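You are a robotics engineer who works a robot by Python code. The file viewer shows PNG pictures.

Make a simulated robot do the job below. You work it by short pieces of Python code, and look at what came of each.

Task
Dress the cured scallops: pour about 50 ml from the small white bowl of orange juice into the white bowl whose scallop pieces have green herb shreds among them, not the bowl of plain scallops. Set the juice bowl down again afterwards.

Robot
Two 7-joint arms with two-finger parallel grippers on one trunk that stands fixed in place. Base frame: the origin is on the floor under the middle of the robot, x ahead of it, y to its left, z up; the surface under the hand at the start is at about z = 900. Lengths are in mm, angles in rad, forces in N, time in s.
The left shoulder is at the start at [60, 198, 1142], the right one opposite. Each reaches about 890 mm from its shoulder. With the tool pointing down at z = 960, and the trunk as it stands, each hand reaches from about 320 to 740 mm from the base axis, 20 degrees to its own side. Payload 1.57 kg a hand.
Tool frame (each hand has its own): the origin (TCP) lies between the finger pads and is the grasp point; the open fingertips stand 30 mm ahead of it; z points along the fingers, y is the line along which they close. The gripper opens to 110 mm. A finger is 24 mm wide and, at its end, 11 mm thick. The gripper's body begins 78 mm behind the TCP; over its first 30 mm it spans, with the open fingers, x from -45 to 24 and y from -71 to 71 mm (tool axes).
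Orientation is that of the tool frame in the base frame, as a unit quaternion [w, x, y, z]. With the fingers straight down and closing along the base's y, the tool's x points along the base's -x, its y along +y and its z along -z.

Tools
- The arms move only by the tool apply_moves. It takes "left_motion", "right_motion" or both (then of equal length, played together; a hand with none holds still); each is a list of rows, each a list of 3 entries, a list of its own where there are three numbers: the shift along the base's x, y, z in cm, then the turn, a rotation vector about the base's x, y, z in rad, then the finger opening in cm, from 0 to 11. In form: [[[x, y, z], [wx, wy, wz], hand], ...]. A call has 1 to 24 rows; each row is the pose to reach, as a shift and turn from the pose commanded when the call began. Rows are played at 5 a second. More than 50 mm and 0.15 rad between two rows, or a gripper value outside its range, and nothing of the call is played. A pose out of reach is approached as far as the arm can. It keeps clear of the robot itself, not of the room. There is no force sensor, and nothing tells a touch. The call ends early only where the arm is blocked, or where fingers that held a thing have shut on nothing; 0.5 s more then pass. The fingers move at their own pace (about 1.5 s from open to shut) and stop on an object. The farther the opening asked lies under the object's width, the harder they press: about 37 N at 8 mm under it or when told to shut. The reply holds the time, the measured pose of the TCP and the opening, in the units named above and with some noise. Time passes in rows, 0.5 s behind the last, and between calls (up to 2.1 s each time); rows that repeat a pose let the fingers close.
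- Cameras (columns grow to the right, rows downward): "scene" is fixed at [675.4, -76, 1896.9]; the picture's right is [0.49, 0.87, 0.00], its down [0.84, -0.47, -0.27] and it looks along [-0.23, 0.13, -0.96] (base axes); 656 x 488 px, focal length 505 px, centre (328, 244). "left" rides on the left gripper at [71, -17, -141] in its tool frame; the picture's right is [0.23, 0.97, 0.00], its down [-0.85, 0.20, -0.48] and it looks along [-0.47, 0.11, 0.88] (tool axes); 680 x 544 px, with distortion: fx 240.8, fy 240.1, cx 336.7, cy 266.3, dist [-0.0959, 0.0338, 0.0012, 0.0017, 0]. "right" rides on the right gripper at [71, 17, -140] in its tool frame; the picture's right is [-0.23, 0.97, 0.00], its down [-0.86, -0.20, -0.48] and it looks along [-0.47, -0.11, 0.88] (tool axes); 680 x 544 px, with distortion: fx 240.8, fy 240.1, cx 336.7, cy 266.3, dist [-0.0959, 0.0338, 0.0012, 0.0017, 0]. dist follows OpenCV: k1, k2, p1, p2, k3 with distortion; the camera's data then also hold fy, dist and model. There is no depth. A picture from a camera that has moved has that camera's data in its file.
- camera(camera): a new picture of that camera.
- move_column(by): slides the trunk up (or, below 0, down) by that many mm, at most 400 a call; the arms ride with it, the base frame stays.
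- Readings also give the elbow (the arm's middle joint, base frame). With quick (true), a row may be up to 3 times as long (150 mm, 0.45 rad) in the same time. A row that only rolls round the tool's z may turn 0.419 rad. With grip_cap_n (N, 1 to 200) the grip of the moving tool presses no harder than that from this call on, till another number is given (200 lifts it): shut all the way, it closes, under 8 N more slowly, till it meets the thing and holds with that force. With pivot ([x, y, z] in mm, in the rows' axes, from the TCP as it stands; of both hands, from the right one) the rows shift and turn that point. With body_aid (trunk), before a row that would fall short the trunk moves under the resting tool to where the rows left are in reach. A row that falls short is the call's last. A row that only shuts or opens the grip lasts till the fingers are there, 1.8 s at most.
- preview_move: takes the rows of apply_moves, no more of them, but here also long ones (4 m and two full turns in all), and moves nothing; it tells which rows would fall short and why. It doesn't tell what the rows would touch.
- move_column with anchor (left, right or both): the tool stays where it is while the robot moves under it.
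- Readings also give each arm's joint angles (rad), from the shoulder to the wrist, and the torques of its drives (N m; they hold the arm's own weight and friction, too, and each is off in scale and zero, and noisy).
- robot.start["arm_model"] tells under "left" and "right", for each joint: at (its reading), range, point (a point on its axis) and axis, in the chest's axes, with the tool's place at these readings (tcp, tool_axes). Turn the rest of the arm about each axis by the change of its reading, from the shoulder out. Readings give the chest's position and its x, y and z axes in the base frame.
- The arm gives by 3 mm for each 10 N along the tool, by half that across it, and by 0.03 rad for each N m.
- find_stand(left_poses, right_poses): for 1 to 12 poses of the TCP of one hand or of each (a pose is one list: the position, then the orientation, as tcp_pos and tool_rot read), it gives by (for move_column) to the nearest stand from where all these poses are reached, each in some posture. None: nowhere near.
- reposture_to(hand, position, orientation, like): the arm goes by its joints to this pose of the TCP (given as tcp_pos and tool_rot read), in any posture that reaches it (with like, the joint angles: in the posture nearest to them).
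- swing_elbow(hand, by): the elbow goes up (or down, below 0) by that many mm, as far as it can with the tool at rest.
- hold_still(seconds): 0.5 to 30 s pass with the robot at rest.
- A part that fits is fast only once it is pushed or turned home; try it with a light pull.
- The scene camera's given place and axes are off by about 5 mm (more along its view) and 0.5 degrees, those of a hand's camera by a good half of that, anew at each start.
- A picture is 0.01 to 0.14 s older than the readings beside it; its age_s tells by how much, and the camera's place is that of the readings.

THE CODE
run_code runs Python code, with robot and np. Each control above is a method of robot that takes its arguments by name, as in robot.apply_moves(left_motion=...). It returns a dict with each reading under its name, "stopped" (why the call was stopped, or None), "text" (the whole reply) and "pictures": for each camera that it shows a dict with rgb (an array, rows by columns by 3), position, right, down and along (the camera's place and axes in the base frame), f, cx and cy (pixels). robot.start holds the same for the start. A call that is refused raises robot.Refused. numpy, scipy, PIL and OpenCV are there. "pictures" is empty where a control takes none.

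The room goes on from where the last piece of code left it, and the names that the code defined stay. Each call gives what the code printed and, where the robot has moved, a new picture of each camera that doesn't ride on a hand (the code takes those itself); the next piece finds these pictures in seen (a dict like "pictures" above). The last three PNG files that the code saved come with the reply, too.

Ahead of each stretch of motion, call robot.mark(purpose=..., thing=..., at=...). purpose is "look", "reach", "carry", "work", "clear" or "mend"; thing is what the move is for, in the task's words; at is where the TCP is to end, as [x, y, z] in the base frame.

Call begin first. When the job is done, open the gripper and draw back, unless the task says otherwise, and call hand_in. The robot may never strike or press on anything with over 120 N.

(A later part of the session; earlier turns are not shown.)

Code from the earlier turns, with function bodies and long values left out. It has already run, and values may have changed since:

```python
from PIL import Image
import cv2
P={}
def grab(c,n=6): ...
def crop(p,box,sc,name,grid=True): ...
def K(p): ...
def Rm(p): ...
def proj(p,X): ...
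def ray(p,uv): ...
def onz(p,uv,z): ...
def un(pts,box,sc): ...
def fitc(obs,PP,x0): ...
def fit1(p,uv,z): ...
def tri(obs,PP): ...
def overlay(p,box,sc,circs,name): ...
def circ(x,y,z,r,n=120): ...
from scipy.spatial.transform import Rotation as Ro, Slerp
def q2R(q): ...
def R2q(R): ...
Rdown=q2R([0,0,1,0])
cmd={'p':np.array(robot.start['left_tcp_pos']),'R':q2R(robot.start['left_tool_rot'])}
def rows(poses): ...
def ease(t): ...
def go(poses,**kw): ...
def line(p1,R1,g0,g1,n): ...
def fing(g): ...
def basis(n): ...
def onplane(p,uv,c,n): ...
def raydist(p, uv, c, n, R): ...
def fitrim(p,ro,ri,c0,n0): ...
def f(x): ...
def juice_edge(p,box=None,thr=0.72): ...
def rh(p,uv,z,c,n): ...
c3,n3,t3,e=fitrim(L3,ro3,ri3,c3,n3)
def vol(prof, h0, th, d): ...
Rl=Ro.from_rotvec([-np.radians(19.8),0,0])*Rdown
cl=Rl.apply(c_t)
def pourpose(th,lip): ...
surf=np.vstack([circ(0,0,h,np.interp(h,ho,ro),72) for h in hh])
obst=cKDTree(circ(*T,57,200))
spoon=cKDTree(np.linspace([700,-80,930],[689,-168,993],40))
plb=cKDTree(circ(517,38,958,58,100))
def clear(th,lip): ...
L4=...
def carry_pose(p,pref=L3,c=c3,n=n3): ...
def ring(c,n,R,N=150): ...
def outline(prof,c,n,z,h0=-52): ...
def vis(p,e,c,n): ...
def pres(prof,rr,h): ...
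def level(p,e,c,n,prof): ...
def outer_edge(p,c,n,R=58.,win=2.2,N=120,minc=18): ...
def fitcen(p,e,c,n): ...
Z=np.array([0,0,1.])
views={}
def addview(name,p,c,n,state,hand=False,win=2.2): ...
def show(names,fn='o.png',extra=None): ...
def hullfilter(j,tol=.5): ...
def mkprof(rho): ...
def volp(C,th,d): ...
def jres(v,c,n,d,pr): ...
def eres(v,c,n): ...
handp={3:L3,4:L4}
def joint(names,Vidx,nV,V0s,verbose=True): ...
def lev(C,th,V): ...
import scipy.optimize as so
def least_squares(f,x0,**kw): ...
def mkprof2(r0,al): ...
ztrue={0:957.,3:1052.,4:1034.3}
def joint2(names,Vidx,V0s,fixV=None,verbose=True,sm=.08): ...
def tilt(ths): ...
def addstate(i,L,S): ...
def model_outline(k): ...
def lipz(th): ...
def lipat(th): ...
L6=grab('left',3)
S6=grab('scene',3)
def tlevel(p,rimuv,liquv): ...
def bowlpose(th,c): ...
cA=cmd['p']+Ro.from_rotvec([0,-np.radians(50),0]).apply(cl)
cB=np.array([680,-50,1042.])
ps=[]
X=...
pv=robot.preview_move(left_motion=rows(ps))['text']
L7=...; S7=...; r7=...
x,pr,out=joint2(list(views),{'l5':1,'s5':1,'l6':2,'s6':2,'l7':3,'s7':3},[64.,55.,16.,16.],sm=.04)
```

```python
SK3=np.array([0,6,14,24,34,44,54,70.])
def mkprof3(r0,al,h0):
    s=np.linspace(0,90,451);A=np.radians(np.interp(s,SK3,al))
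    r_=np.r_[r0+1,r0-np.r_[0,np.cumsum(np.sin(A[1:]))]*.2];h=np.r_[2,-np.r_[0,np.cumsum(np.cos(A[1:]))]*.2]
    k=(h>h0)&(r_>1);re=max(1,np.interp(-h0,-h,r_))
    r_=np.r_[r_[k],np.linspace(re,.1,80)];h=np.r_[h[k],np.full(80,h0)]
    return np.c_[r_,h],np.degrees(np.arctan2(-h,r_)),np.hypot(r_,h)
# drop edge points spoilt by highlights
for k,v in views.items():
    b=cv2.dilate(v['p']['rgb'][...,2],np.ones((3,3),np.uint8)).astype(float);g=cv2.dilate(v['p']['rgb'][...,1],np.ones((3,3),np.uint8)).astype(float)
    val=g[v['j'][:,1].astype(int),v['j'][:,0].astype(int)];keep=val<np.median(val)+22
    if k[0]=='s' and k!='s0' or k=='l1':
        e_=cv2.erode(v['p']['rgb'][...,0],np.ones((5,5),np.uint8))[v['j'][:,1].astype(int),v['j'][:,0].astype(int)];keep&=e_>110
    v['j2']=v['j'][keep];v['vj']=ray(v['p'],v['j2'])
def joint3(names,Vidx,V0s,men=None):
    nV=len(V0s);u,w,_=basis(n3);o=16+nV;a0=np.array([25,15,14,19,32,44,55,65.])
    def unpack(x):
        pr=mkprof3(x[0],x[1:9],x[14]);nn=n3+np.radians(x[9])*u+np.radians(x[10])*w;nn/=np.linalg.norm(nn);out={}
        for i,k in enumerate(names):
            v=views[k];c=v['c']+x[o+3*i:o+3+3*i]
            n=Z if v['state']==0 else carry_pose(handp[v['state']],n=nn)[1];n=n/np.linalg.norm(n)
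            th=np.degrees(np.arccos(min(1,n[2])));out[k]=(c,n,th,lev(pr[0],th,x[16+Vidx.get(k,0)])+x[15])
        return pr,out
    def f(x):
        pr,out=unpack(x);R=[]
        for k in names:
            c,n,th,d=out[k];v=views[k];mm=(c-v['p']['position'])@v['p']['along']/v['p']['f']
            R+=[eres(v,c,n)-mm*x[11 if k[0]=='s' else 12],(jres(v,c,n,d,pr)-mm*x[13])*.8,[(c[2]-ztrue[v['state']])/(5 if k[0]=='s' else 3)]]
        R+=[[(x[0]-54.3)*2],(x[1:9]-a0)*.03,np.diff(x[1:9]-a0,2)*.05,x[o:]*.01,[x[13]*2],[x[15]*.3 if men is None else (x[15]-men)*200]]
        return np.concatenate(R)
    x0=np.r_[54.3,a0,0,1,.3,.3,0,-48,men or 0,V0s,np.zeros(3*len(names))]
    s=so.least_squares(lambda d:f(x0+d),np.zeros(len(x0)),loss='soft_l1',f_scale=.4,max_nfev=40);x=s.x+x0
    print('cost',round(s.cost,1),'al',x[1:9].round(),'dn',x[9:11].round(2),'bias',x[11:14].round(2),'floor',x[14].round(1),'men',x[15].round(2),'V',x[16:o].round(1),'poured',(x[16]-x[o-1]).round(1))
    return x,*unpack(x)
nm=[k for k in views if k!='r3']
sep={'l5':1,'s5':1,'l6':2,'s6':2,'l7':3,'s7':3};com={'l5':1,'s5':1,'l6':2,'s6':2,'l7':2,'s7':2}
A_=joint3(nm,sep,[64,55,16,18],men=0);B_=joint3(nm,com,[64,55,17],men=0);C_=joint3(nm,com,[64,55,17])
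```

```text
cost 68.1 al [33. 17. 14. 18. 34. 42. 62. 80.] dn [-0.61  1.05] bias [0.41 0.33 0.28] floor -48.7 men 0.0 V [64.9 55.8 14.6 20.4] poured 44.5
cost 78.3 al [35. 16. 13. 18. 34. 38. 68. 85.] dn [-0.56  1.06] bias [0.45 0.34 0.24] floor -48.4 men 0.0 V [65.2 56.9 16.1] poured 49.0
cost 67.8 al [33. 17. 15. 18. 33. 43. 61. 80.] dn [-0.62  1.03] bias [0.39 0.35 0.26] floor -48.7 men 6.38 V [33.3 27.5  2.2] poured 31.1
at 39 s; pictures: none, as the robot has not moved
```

```python
TH=53.2
pE,RE=pourpose(TH,[660,-53,982]);cE=pE+Ro.from_rotvec([0,-np.radians(TH),0]).apply(cl)
ths=[1.2,4,8.5,14,20,26,31.5,36.5,40.8,44.3,47,49,50.5,51.7,52.6,TH]
ps=[]
for th in ths:
    s=th/TH;p,R=bowlpose(th,cB+(cE-cB)*[s,s,s**2]);ps.append((p,R,0))
    X=p+(R*Rl.inv()).apply(surf+cl);print([round(float(o.query(X)[0].min())) for o in (obst,spoon)],end=' ')
pv=robot.preview_move(left_motion=rows(ps))['text'];print(pv)
if 'every row is in reach' in pv:
    robot.mark(purpose='work',thing='top up the orange juice to 50 ml in the bowl of scallops with green herb shreds',at=pE.tolist())
    r=go(ps);r8=r
    f0=robot.camera(camera='left')['pictures']['left']
    crop(f0,(200,30,400,230),6,'l2.png')
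```

```text
[34, 47] [34, 47] [33, 46] [33, 45] [31, 45] [30, 44] [28, 44] [26, 44] [24, 43] [22, 42] [21, 41] [20, 40] [19, 40] [18, 39] [18, 39] [17, 39] every row is in reach
t 42.5 tcp [688.4, 1.6, 1026.1] want [ 692.     2.2 1027.1] rot err [ 0.01 -0.49  0.09] gap 5.1
at 43 s; pictures: scene, l2.png
```

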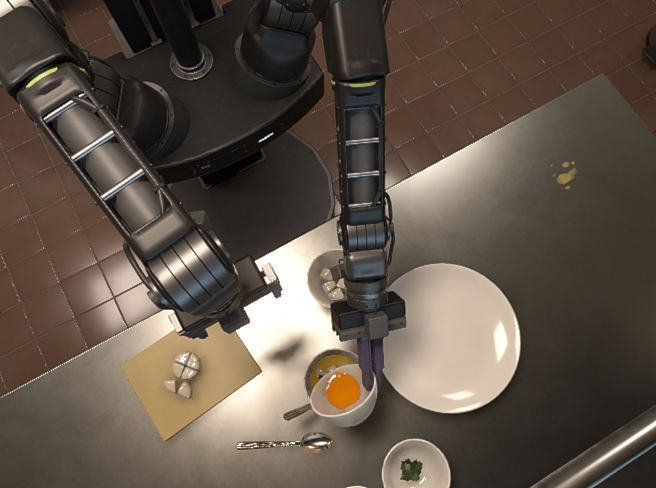

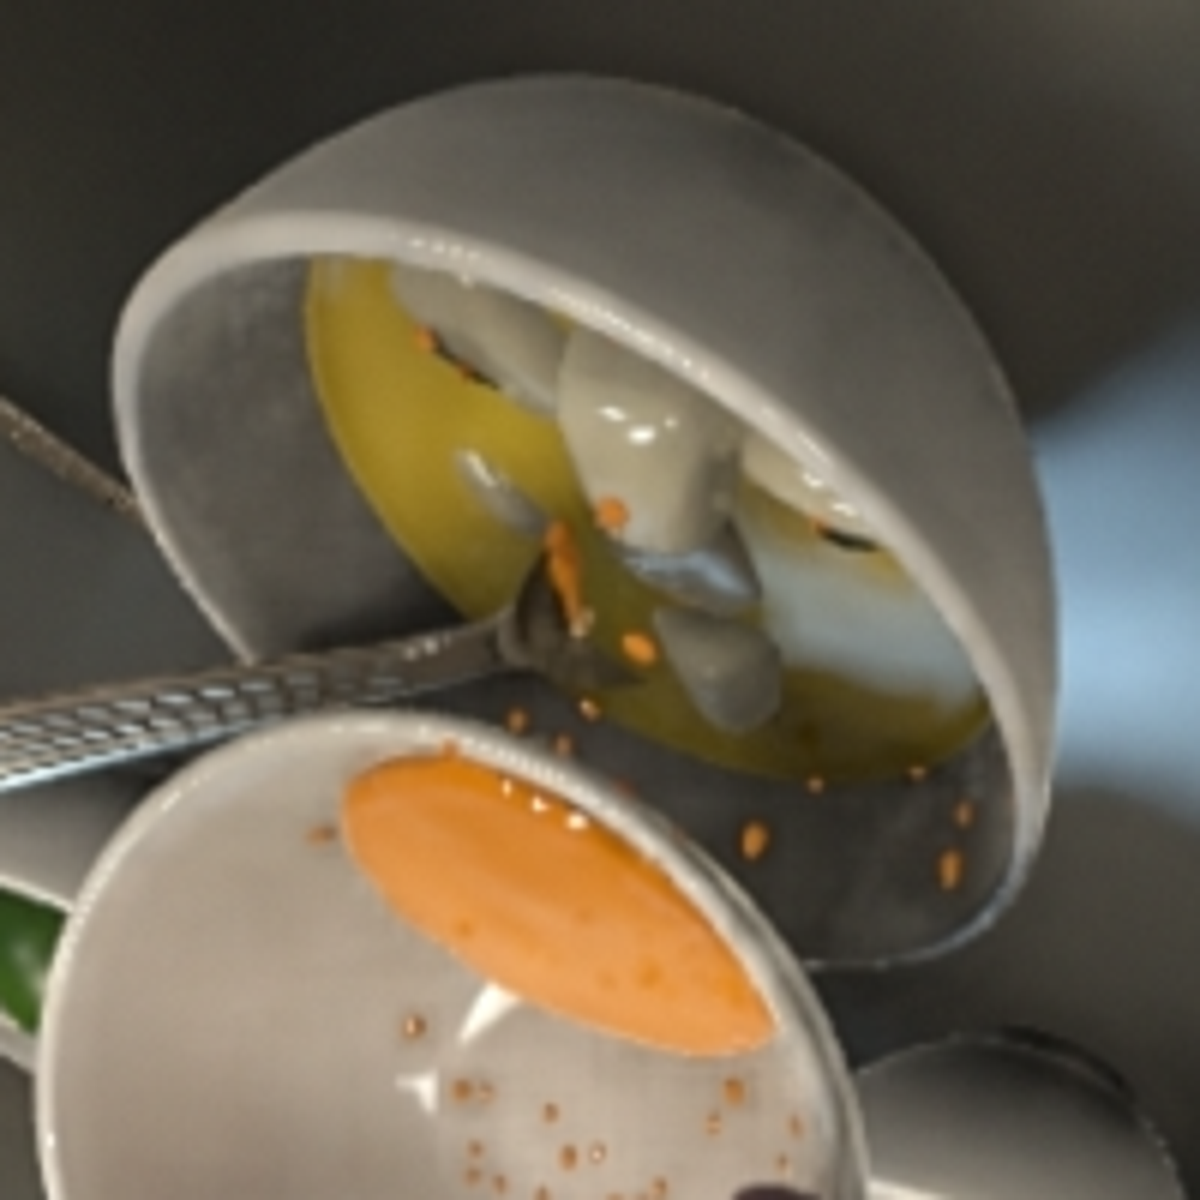

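```python
L8=grab('left',2);S8=grab('scene',2)
addstate(8,L8,S8)
def clean(k):
    v=views[k];g=cv2.dilate(v['p']['rgb'][...,1],np.ones((3,3),np.uint8)).astype(float)
    val=g[v['j'][:,1].astype(int),v['j'][:,0].astype(int)];v['vj']=ray(v['p'],v['j'][val<np.median(val)+22])
clean('l8');clean('s8')
nm=[k for k in views if k!='r3'];sep.update(l8=4,s8=4)
A_=joint3(nm,sep,[64,55,15,20,10],men=0)
print(A_[2]['l6'][2:],A_[2]['l8'][2:])
crop(L8,(200,30,400,270),5,'l2.png');crop(S8,(280,335,390,455),8,'s.png')
```

```text
l8 [ 690.9  -52.  1024.4] 55 0.2 69
s8 [ 695.3  -59.8 1040.6] 98 0.35 65
cost 80.9 al [34. 17. 15. 18. 34. 42. 61. 79.] dn [-0.67  0.97] bias [0.43 0.33 0.32] floor -49.1 men 0.0 V [65.4 55.6 14.3 21.  10.5] poured 54.9
(np.float64(50.24048309304788), np.float64(-42.97563786967693)) (np.float64(54.049937148944274), np.float64(-44.32449043879393))
at 46 s; pictures: l2.png, s.png
```

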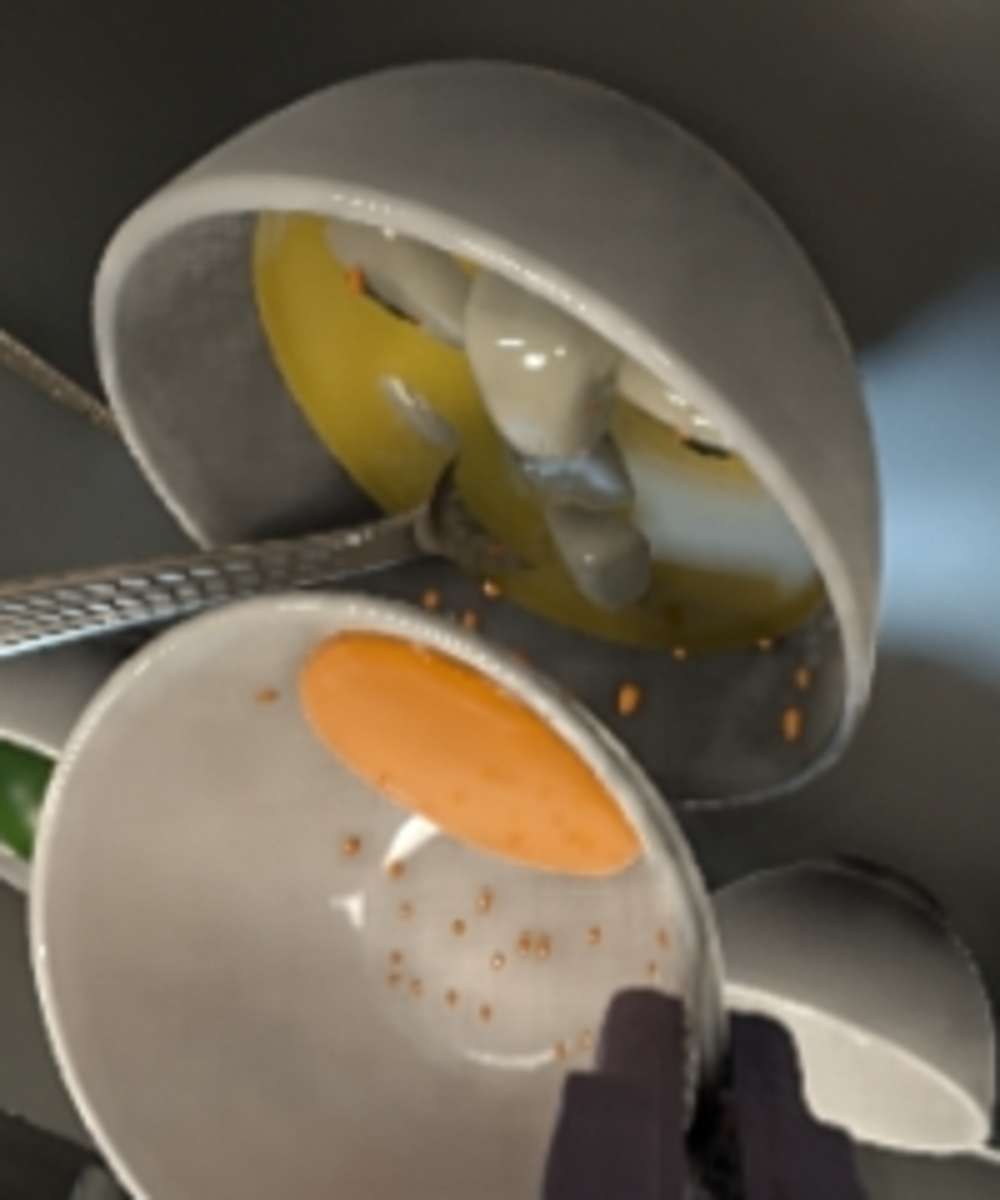

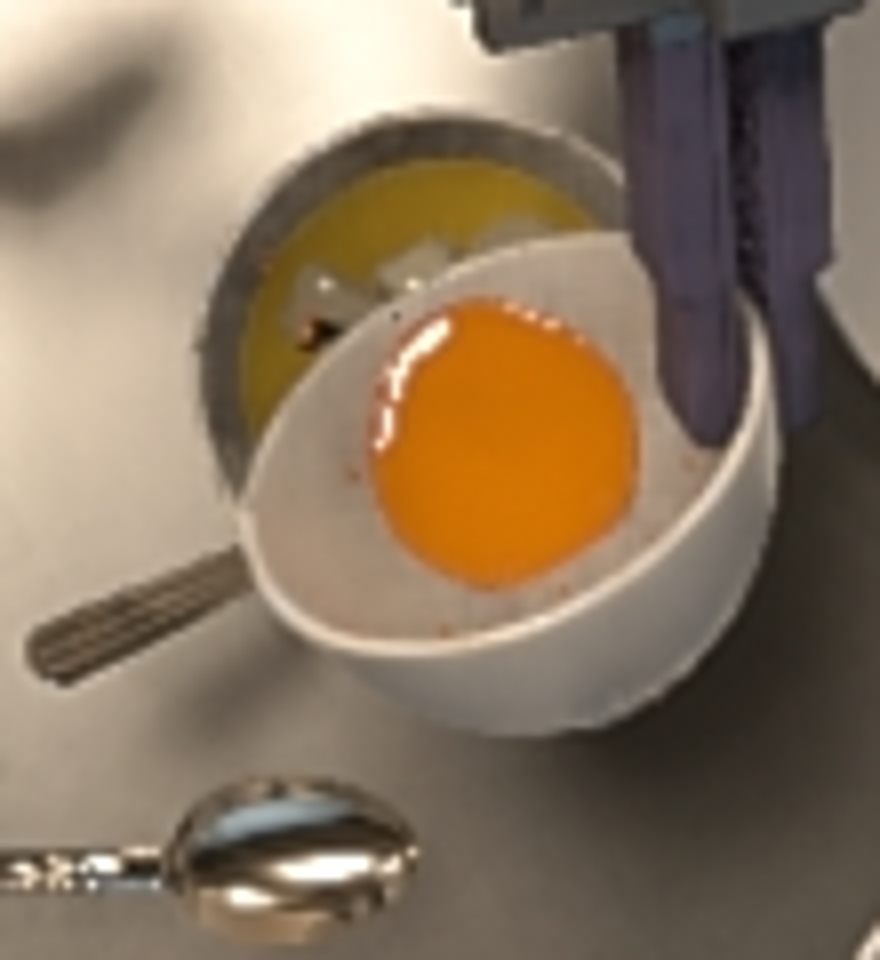

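```python
ps=[]
for t in np.arange(1,13)/12:
    s=ease(t);p,R=bowlpose(TH*(1-s),cE+(cB-cE)*[s,s,ease(min(1,t*1.5))]);ps.append((p,R,0))
robot.mark(purpose='work',thing='end the pour: right the small white bowl of orange juice',at=ps[-1][0].tolist())
r=go(ps)
assert not r['stopped']
Rp=Ro.from_rotvec([0,np.radians(.2),0])*Ro.from_rotvec([-np.radians(19.3),0,0])*Rdown
pp=np.array([475.,262.,960.])
p0,R0=cmd['p'].copy(),cmd['R'];S=Slerp([0,1],Ro.concatenate([R0,Rp]));ps=[]
for t in np.arange(1,25)/24:
    s=ease(min(1,t/.76));k=ease(np.clip((t-.5)/.5,0,1));k=1-(1-k)**1.25
    p=p0+(pp-p0)*[s,s,k]+np.array([18,14,4])*np.sin(np.pi*s);R=S(s);ps.append((p,R,0))
    X=p+(R*Rl.inv()).apply(surf+cl);print([round(float(o.query(X)[0].min())) for o in (obst,plb)],round(p[2]),end=' ')
pv=robot.preview_move(left_motion=rows(ps))['text'];print(pv)
if 'every row is in reach' in pv:
    robot.mark(purpose='carry',thing='small white bowl of orange juice',at=pp.tolist())
    r=go(ps);print(r['left_joint torques'])
    L9=grab('left',2);R9=grab('right',2)
    overlay(L9,(150,130,420,330),4,[(circ(475.3,208.4,957.5,58),(255,0,0))],'l2.png')
    overlay(R9,(520,0,680,165),6,[(circ(473,206.6,958,57.8),(255,0,0))],'r.png')
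```

```text
t 49.1 tcp [677.3, 3.5, 1043.7] want [ 678.6    5.2 1043.4] rot err [-0.12 -0.85 -0.2 ] gap 5.1
[33, 94] 1044 [29, 89] 1044 [27, 81] 1044 [28, 71] 1045 [29, 60] 1046 [30, 49] 1046 [44, 40] 1047 [65, 34] 1047 [85, 32] 1047 [107, 32] 1047 [130, 34] 1047 [151, 40] 1046 [171, 49] 1044 [188, 55] 1037 [202, 60] 1028 [212, 64] 1018 [219, 65] 1006 [221, 64] 995 [220, 61] 985 [219, 60] 975 [219, 58] 968 [219, 58] 963 [219, 58] 961 [219, 58] 960 every row is in reach
t 54.6 tcp [473.1, 262.1, 961.1] want [475. 262. 960.] rot err [-0.4  -0.94 -0.22] gap 5.1
[-3.42, -9.12, 2.99, -4.5, 0.25, 0.2, -0.11]
at 55 s; pictures: scene, l2.png, r.png
```

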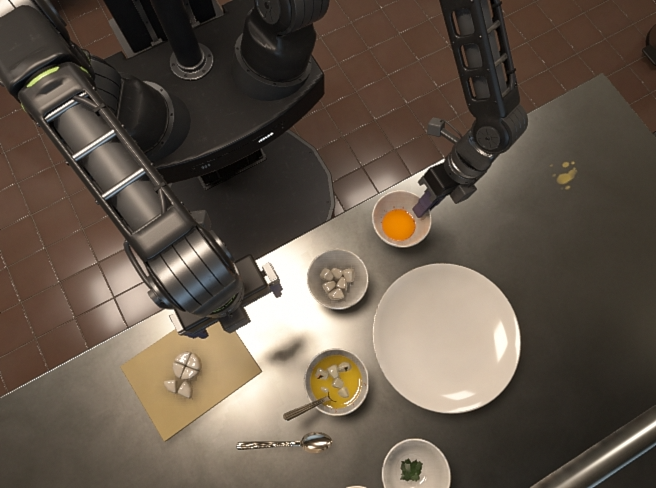

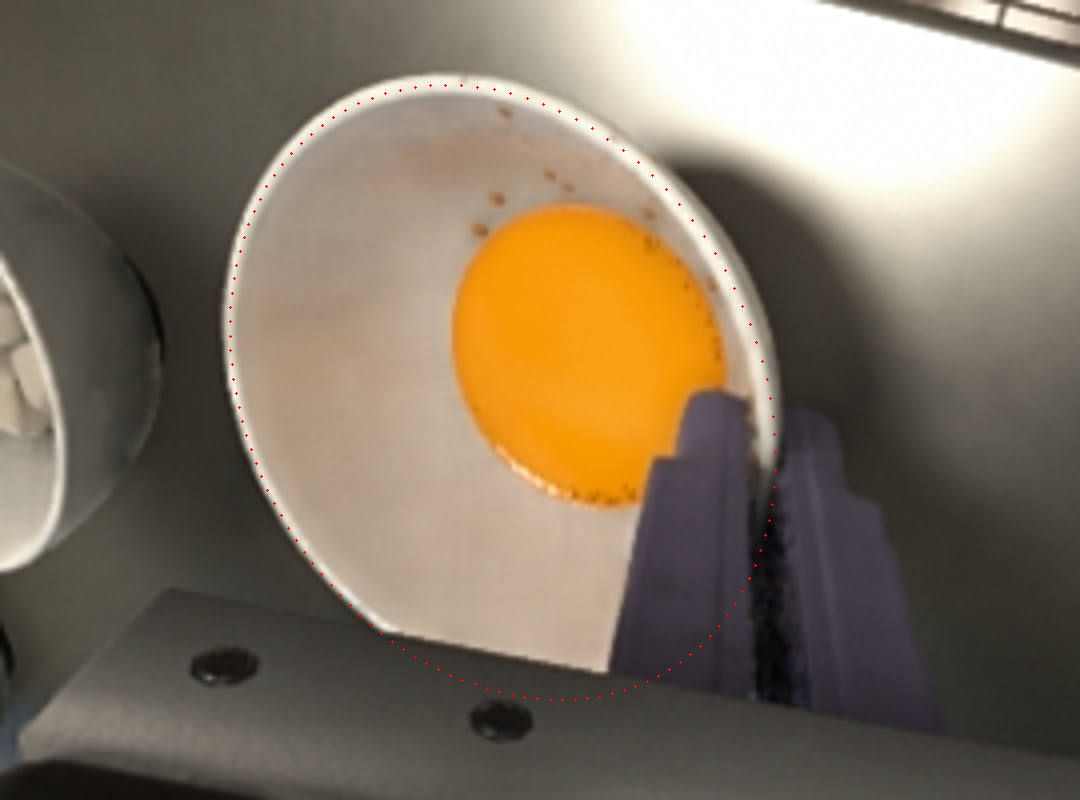

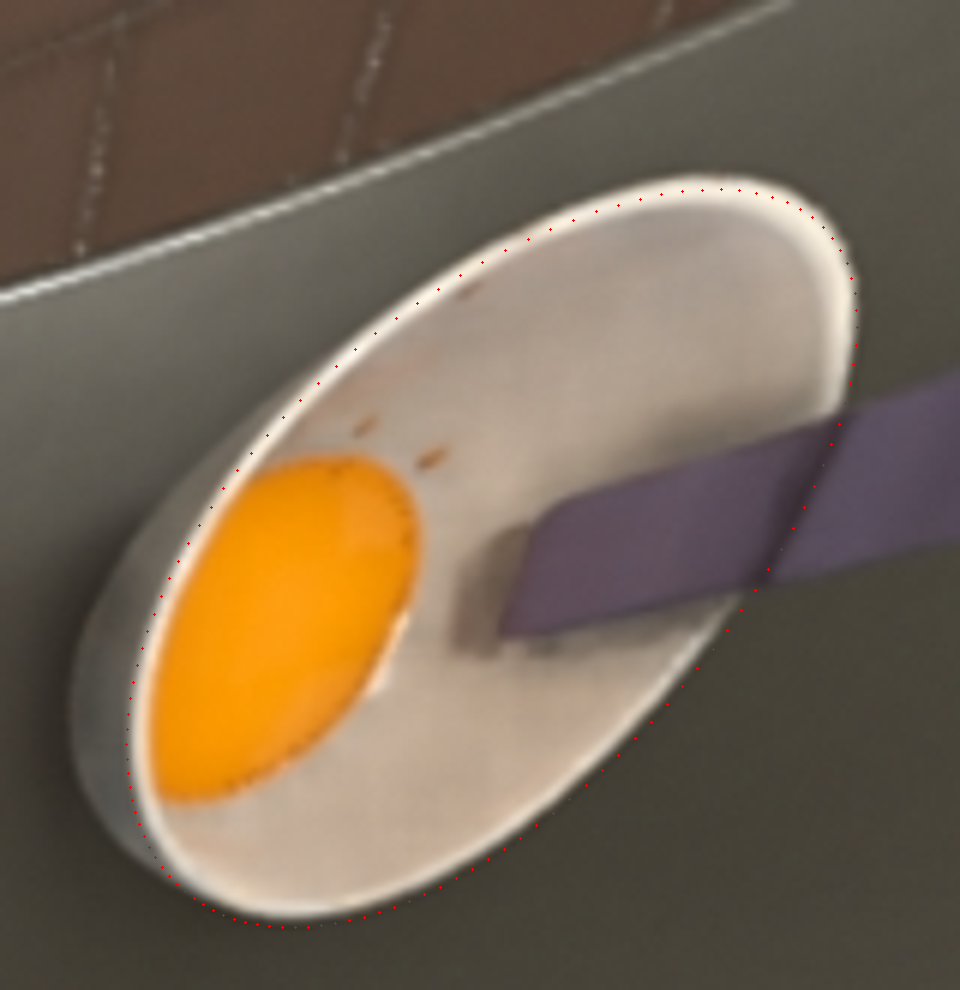

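```python
pend=np.array([440.,295.,1110.])
robot.mark(purpose='clear',thing='small white bowl of orange juice',at=pend.tolist())
ps=[(pp,Rp,28)];c1=pp-85*Rp.apply([0,0,1])
for t in np.arange(1,12)/11:
    s=ease(t);p=(1-s)**2*pp+2*s*(1-s)*c1+s*s*pend
    ps.append((p,Rp,28+82*np.clip((t-.4)/.6,0,1)))
r=go(ps)
L10=grab('left',3);S10=grab('scene',4);R10=grab('right',3)
a_=np.array(crop(P['scene'],(260,170,460,488),3,'t.png'));b_=np.array(crop(S10,(260,170,460,488),3,'t.png'))
Image.fromarray(np.hstack([a_,b_])).save('t.png')
crop(S10,(270,320,410,470),7,'s.png');crop(L10,(60,130,400,350),4,'l2.png')
for k,p,c in (('s10',S10,[475,203,957.]),('l10',L10,[474,208,956.]),('r10',R10,[471,207,957.])):
    addview(k,p,np.array(c),Z,0,win=3);v=views[k];v['j']=hullfilter(v['j'],.4);v['ve']=ray(p,v['e']);clean(k);sep[k]=5
A_=joint3([k for k in views if k!='r3'],sep,[64,55,15,20,10,16],men=0)
```

```text
t 58.9 tcp [438.2, 295.0, 1109.2] want [ 440.  295. 1110.] rot err [ 0.07 -0.76  0.1 ] gap 110.0
s10 [478.8 197.5 971.8] 106 0.23 63
l10 [473.  207.  958.1] 117 0.26 81
r10 [471.1 206.7 956. ] 119 0.18 62
cost 91.9 al [35. 17. 14. 18. 34. 43. 61. 78.] dn [-0.67  0.98] bias [0.42 0.22 0.33] floor -49.1 men 0.0 V [65.1 55.5 14.2 20.9 10.4 15.4] poured 49.6
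at 59 s; pictures: scene, t.png, s.png, l2.png
```

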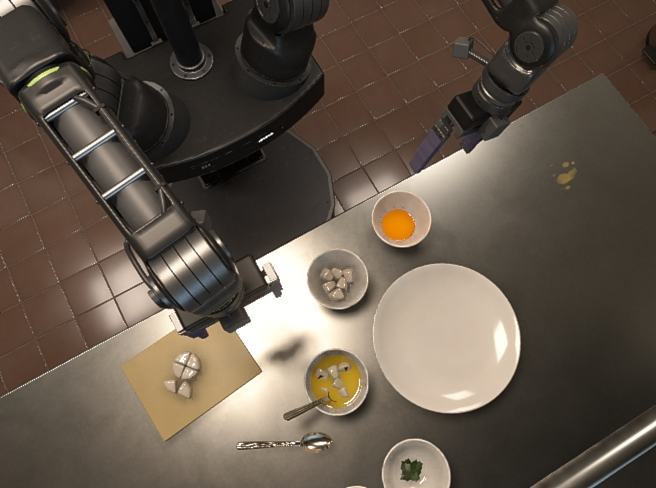

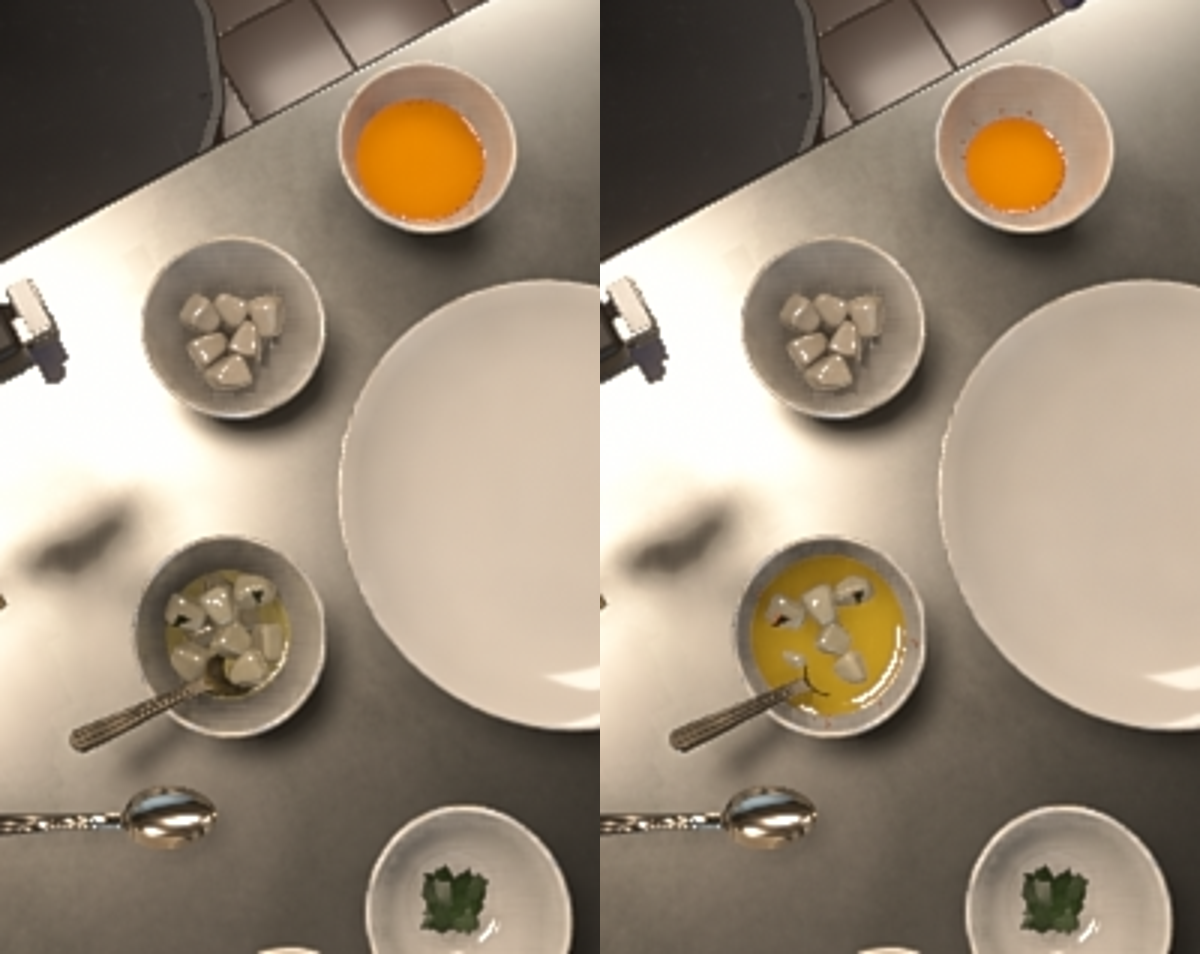

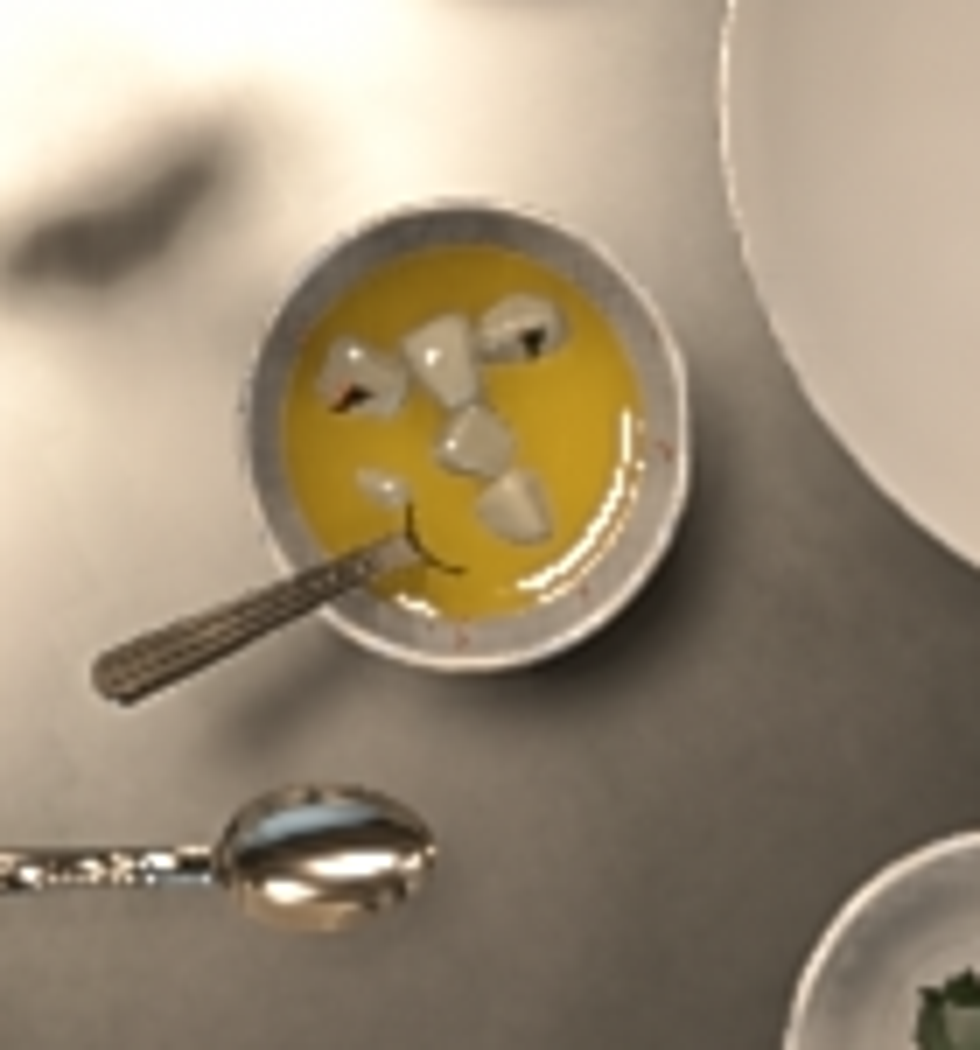

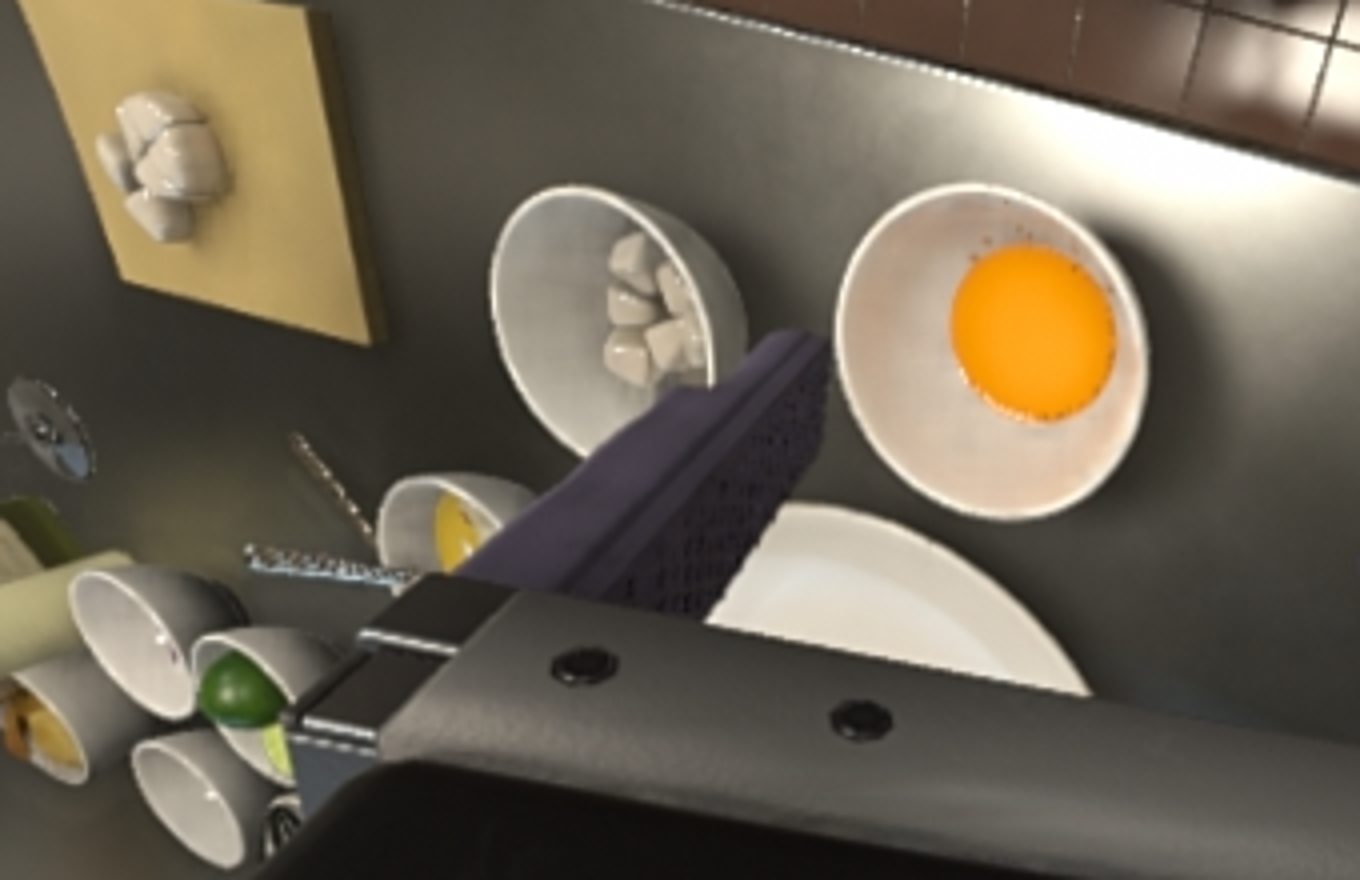

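Request:
hand_in()

```text
Handed in.
```

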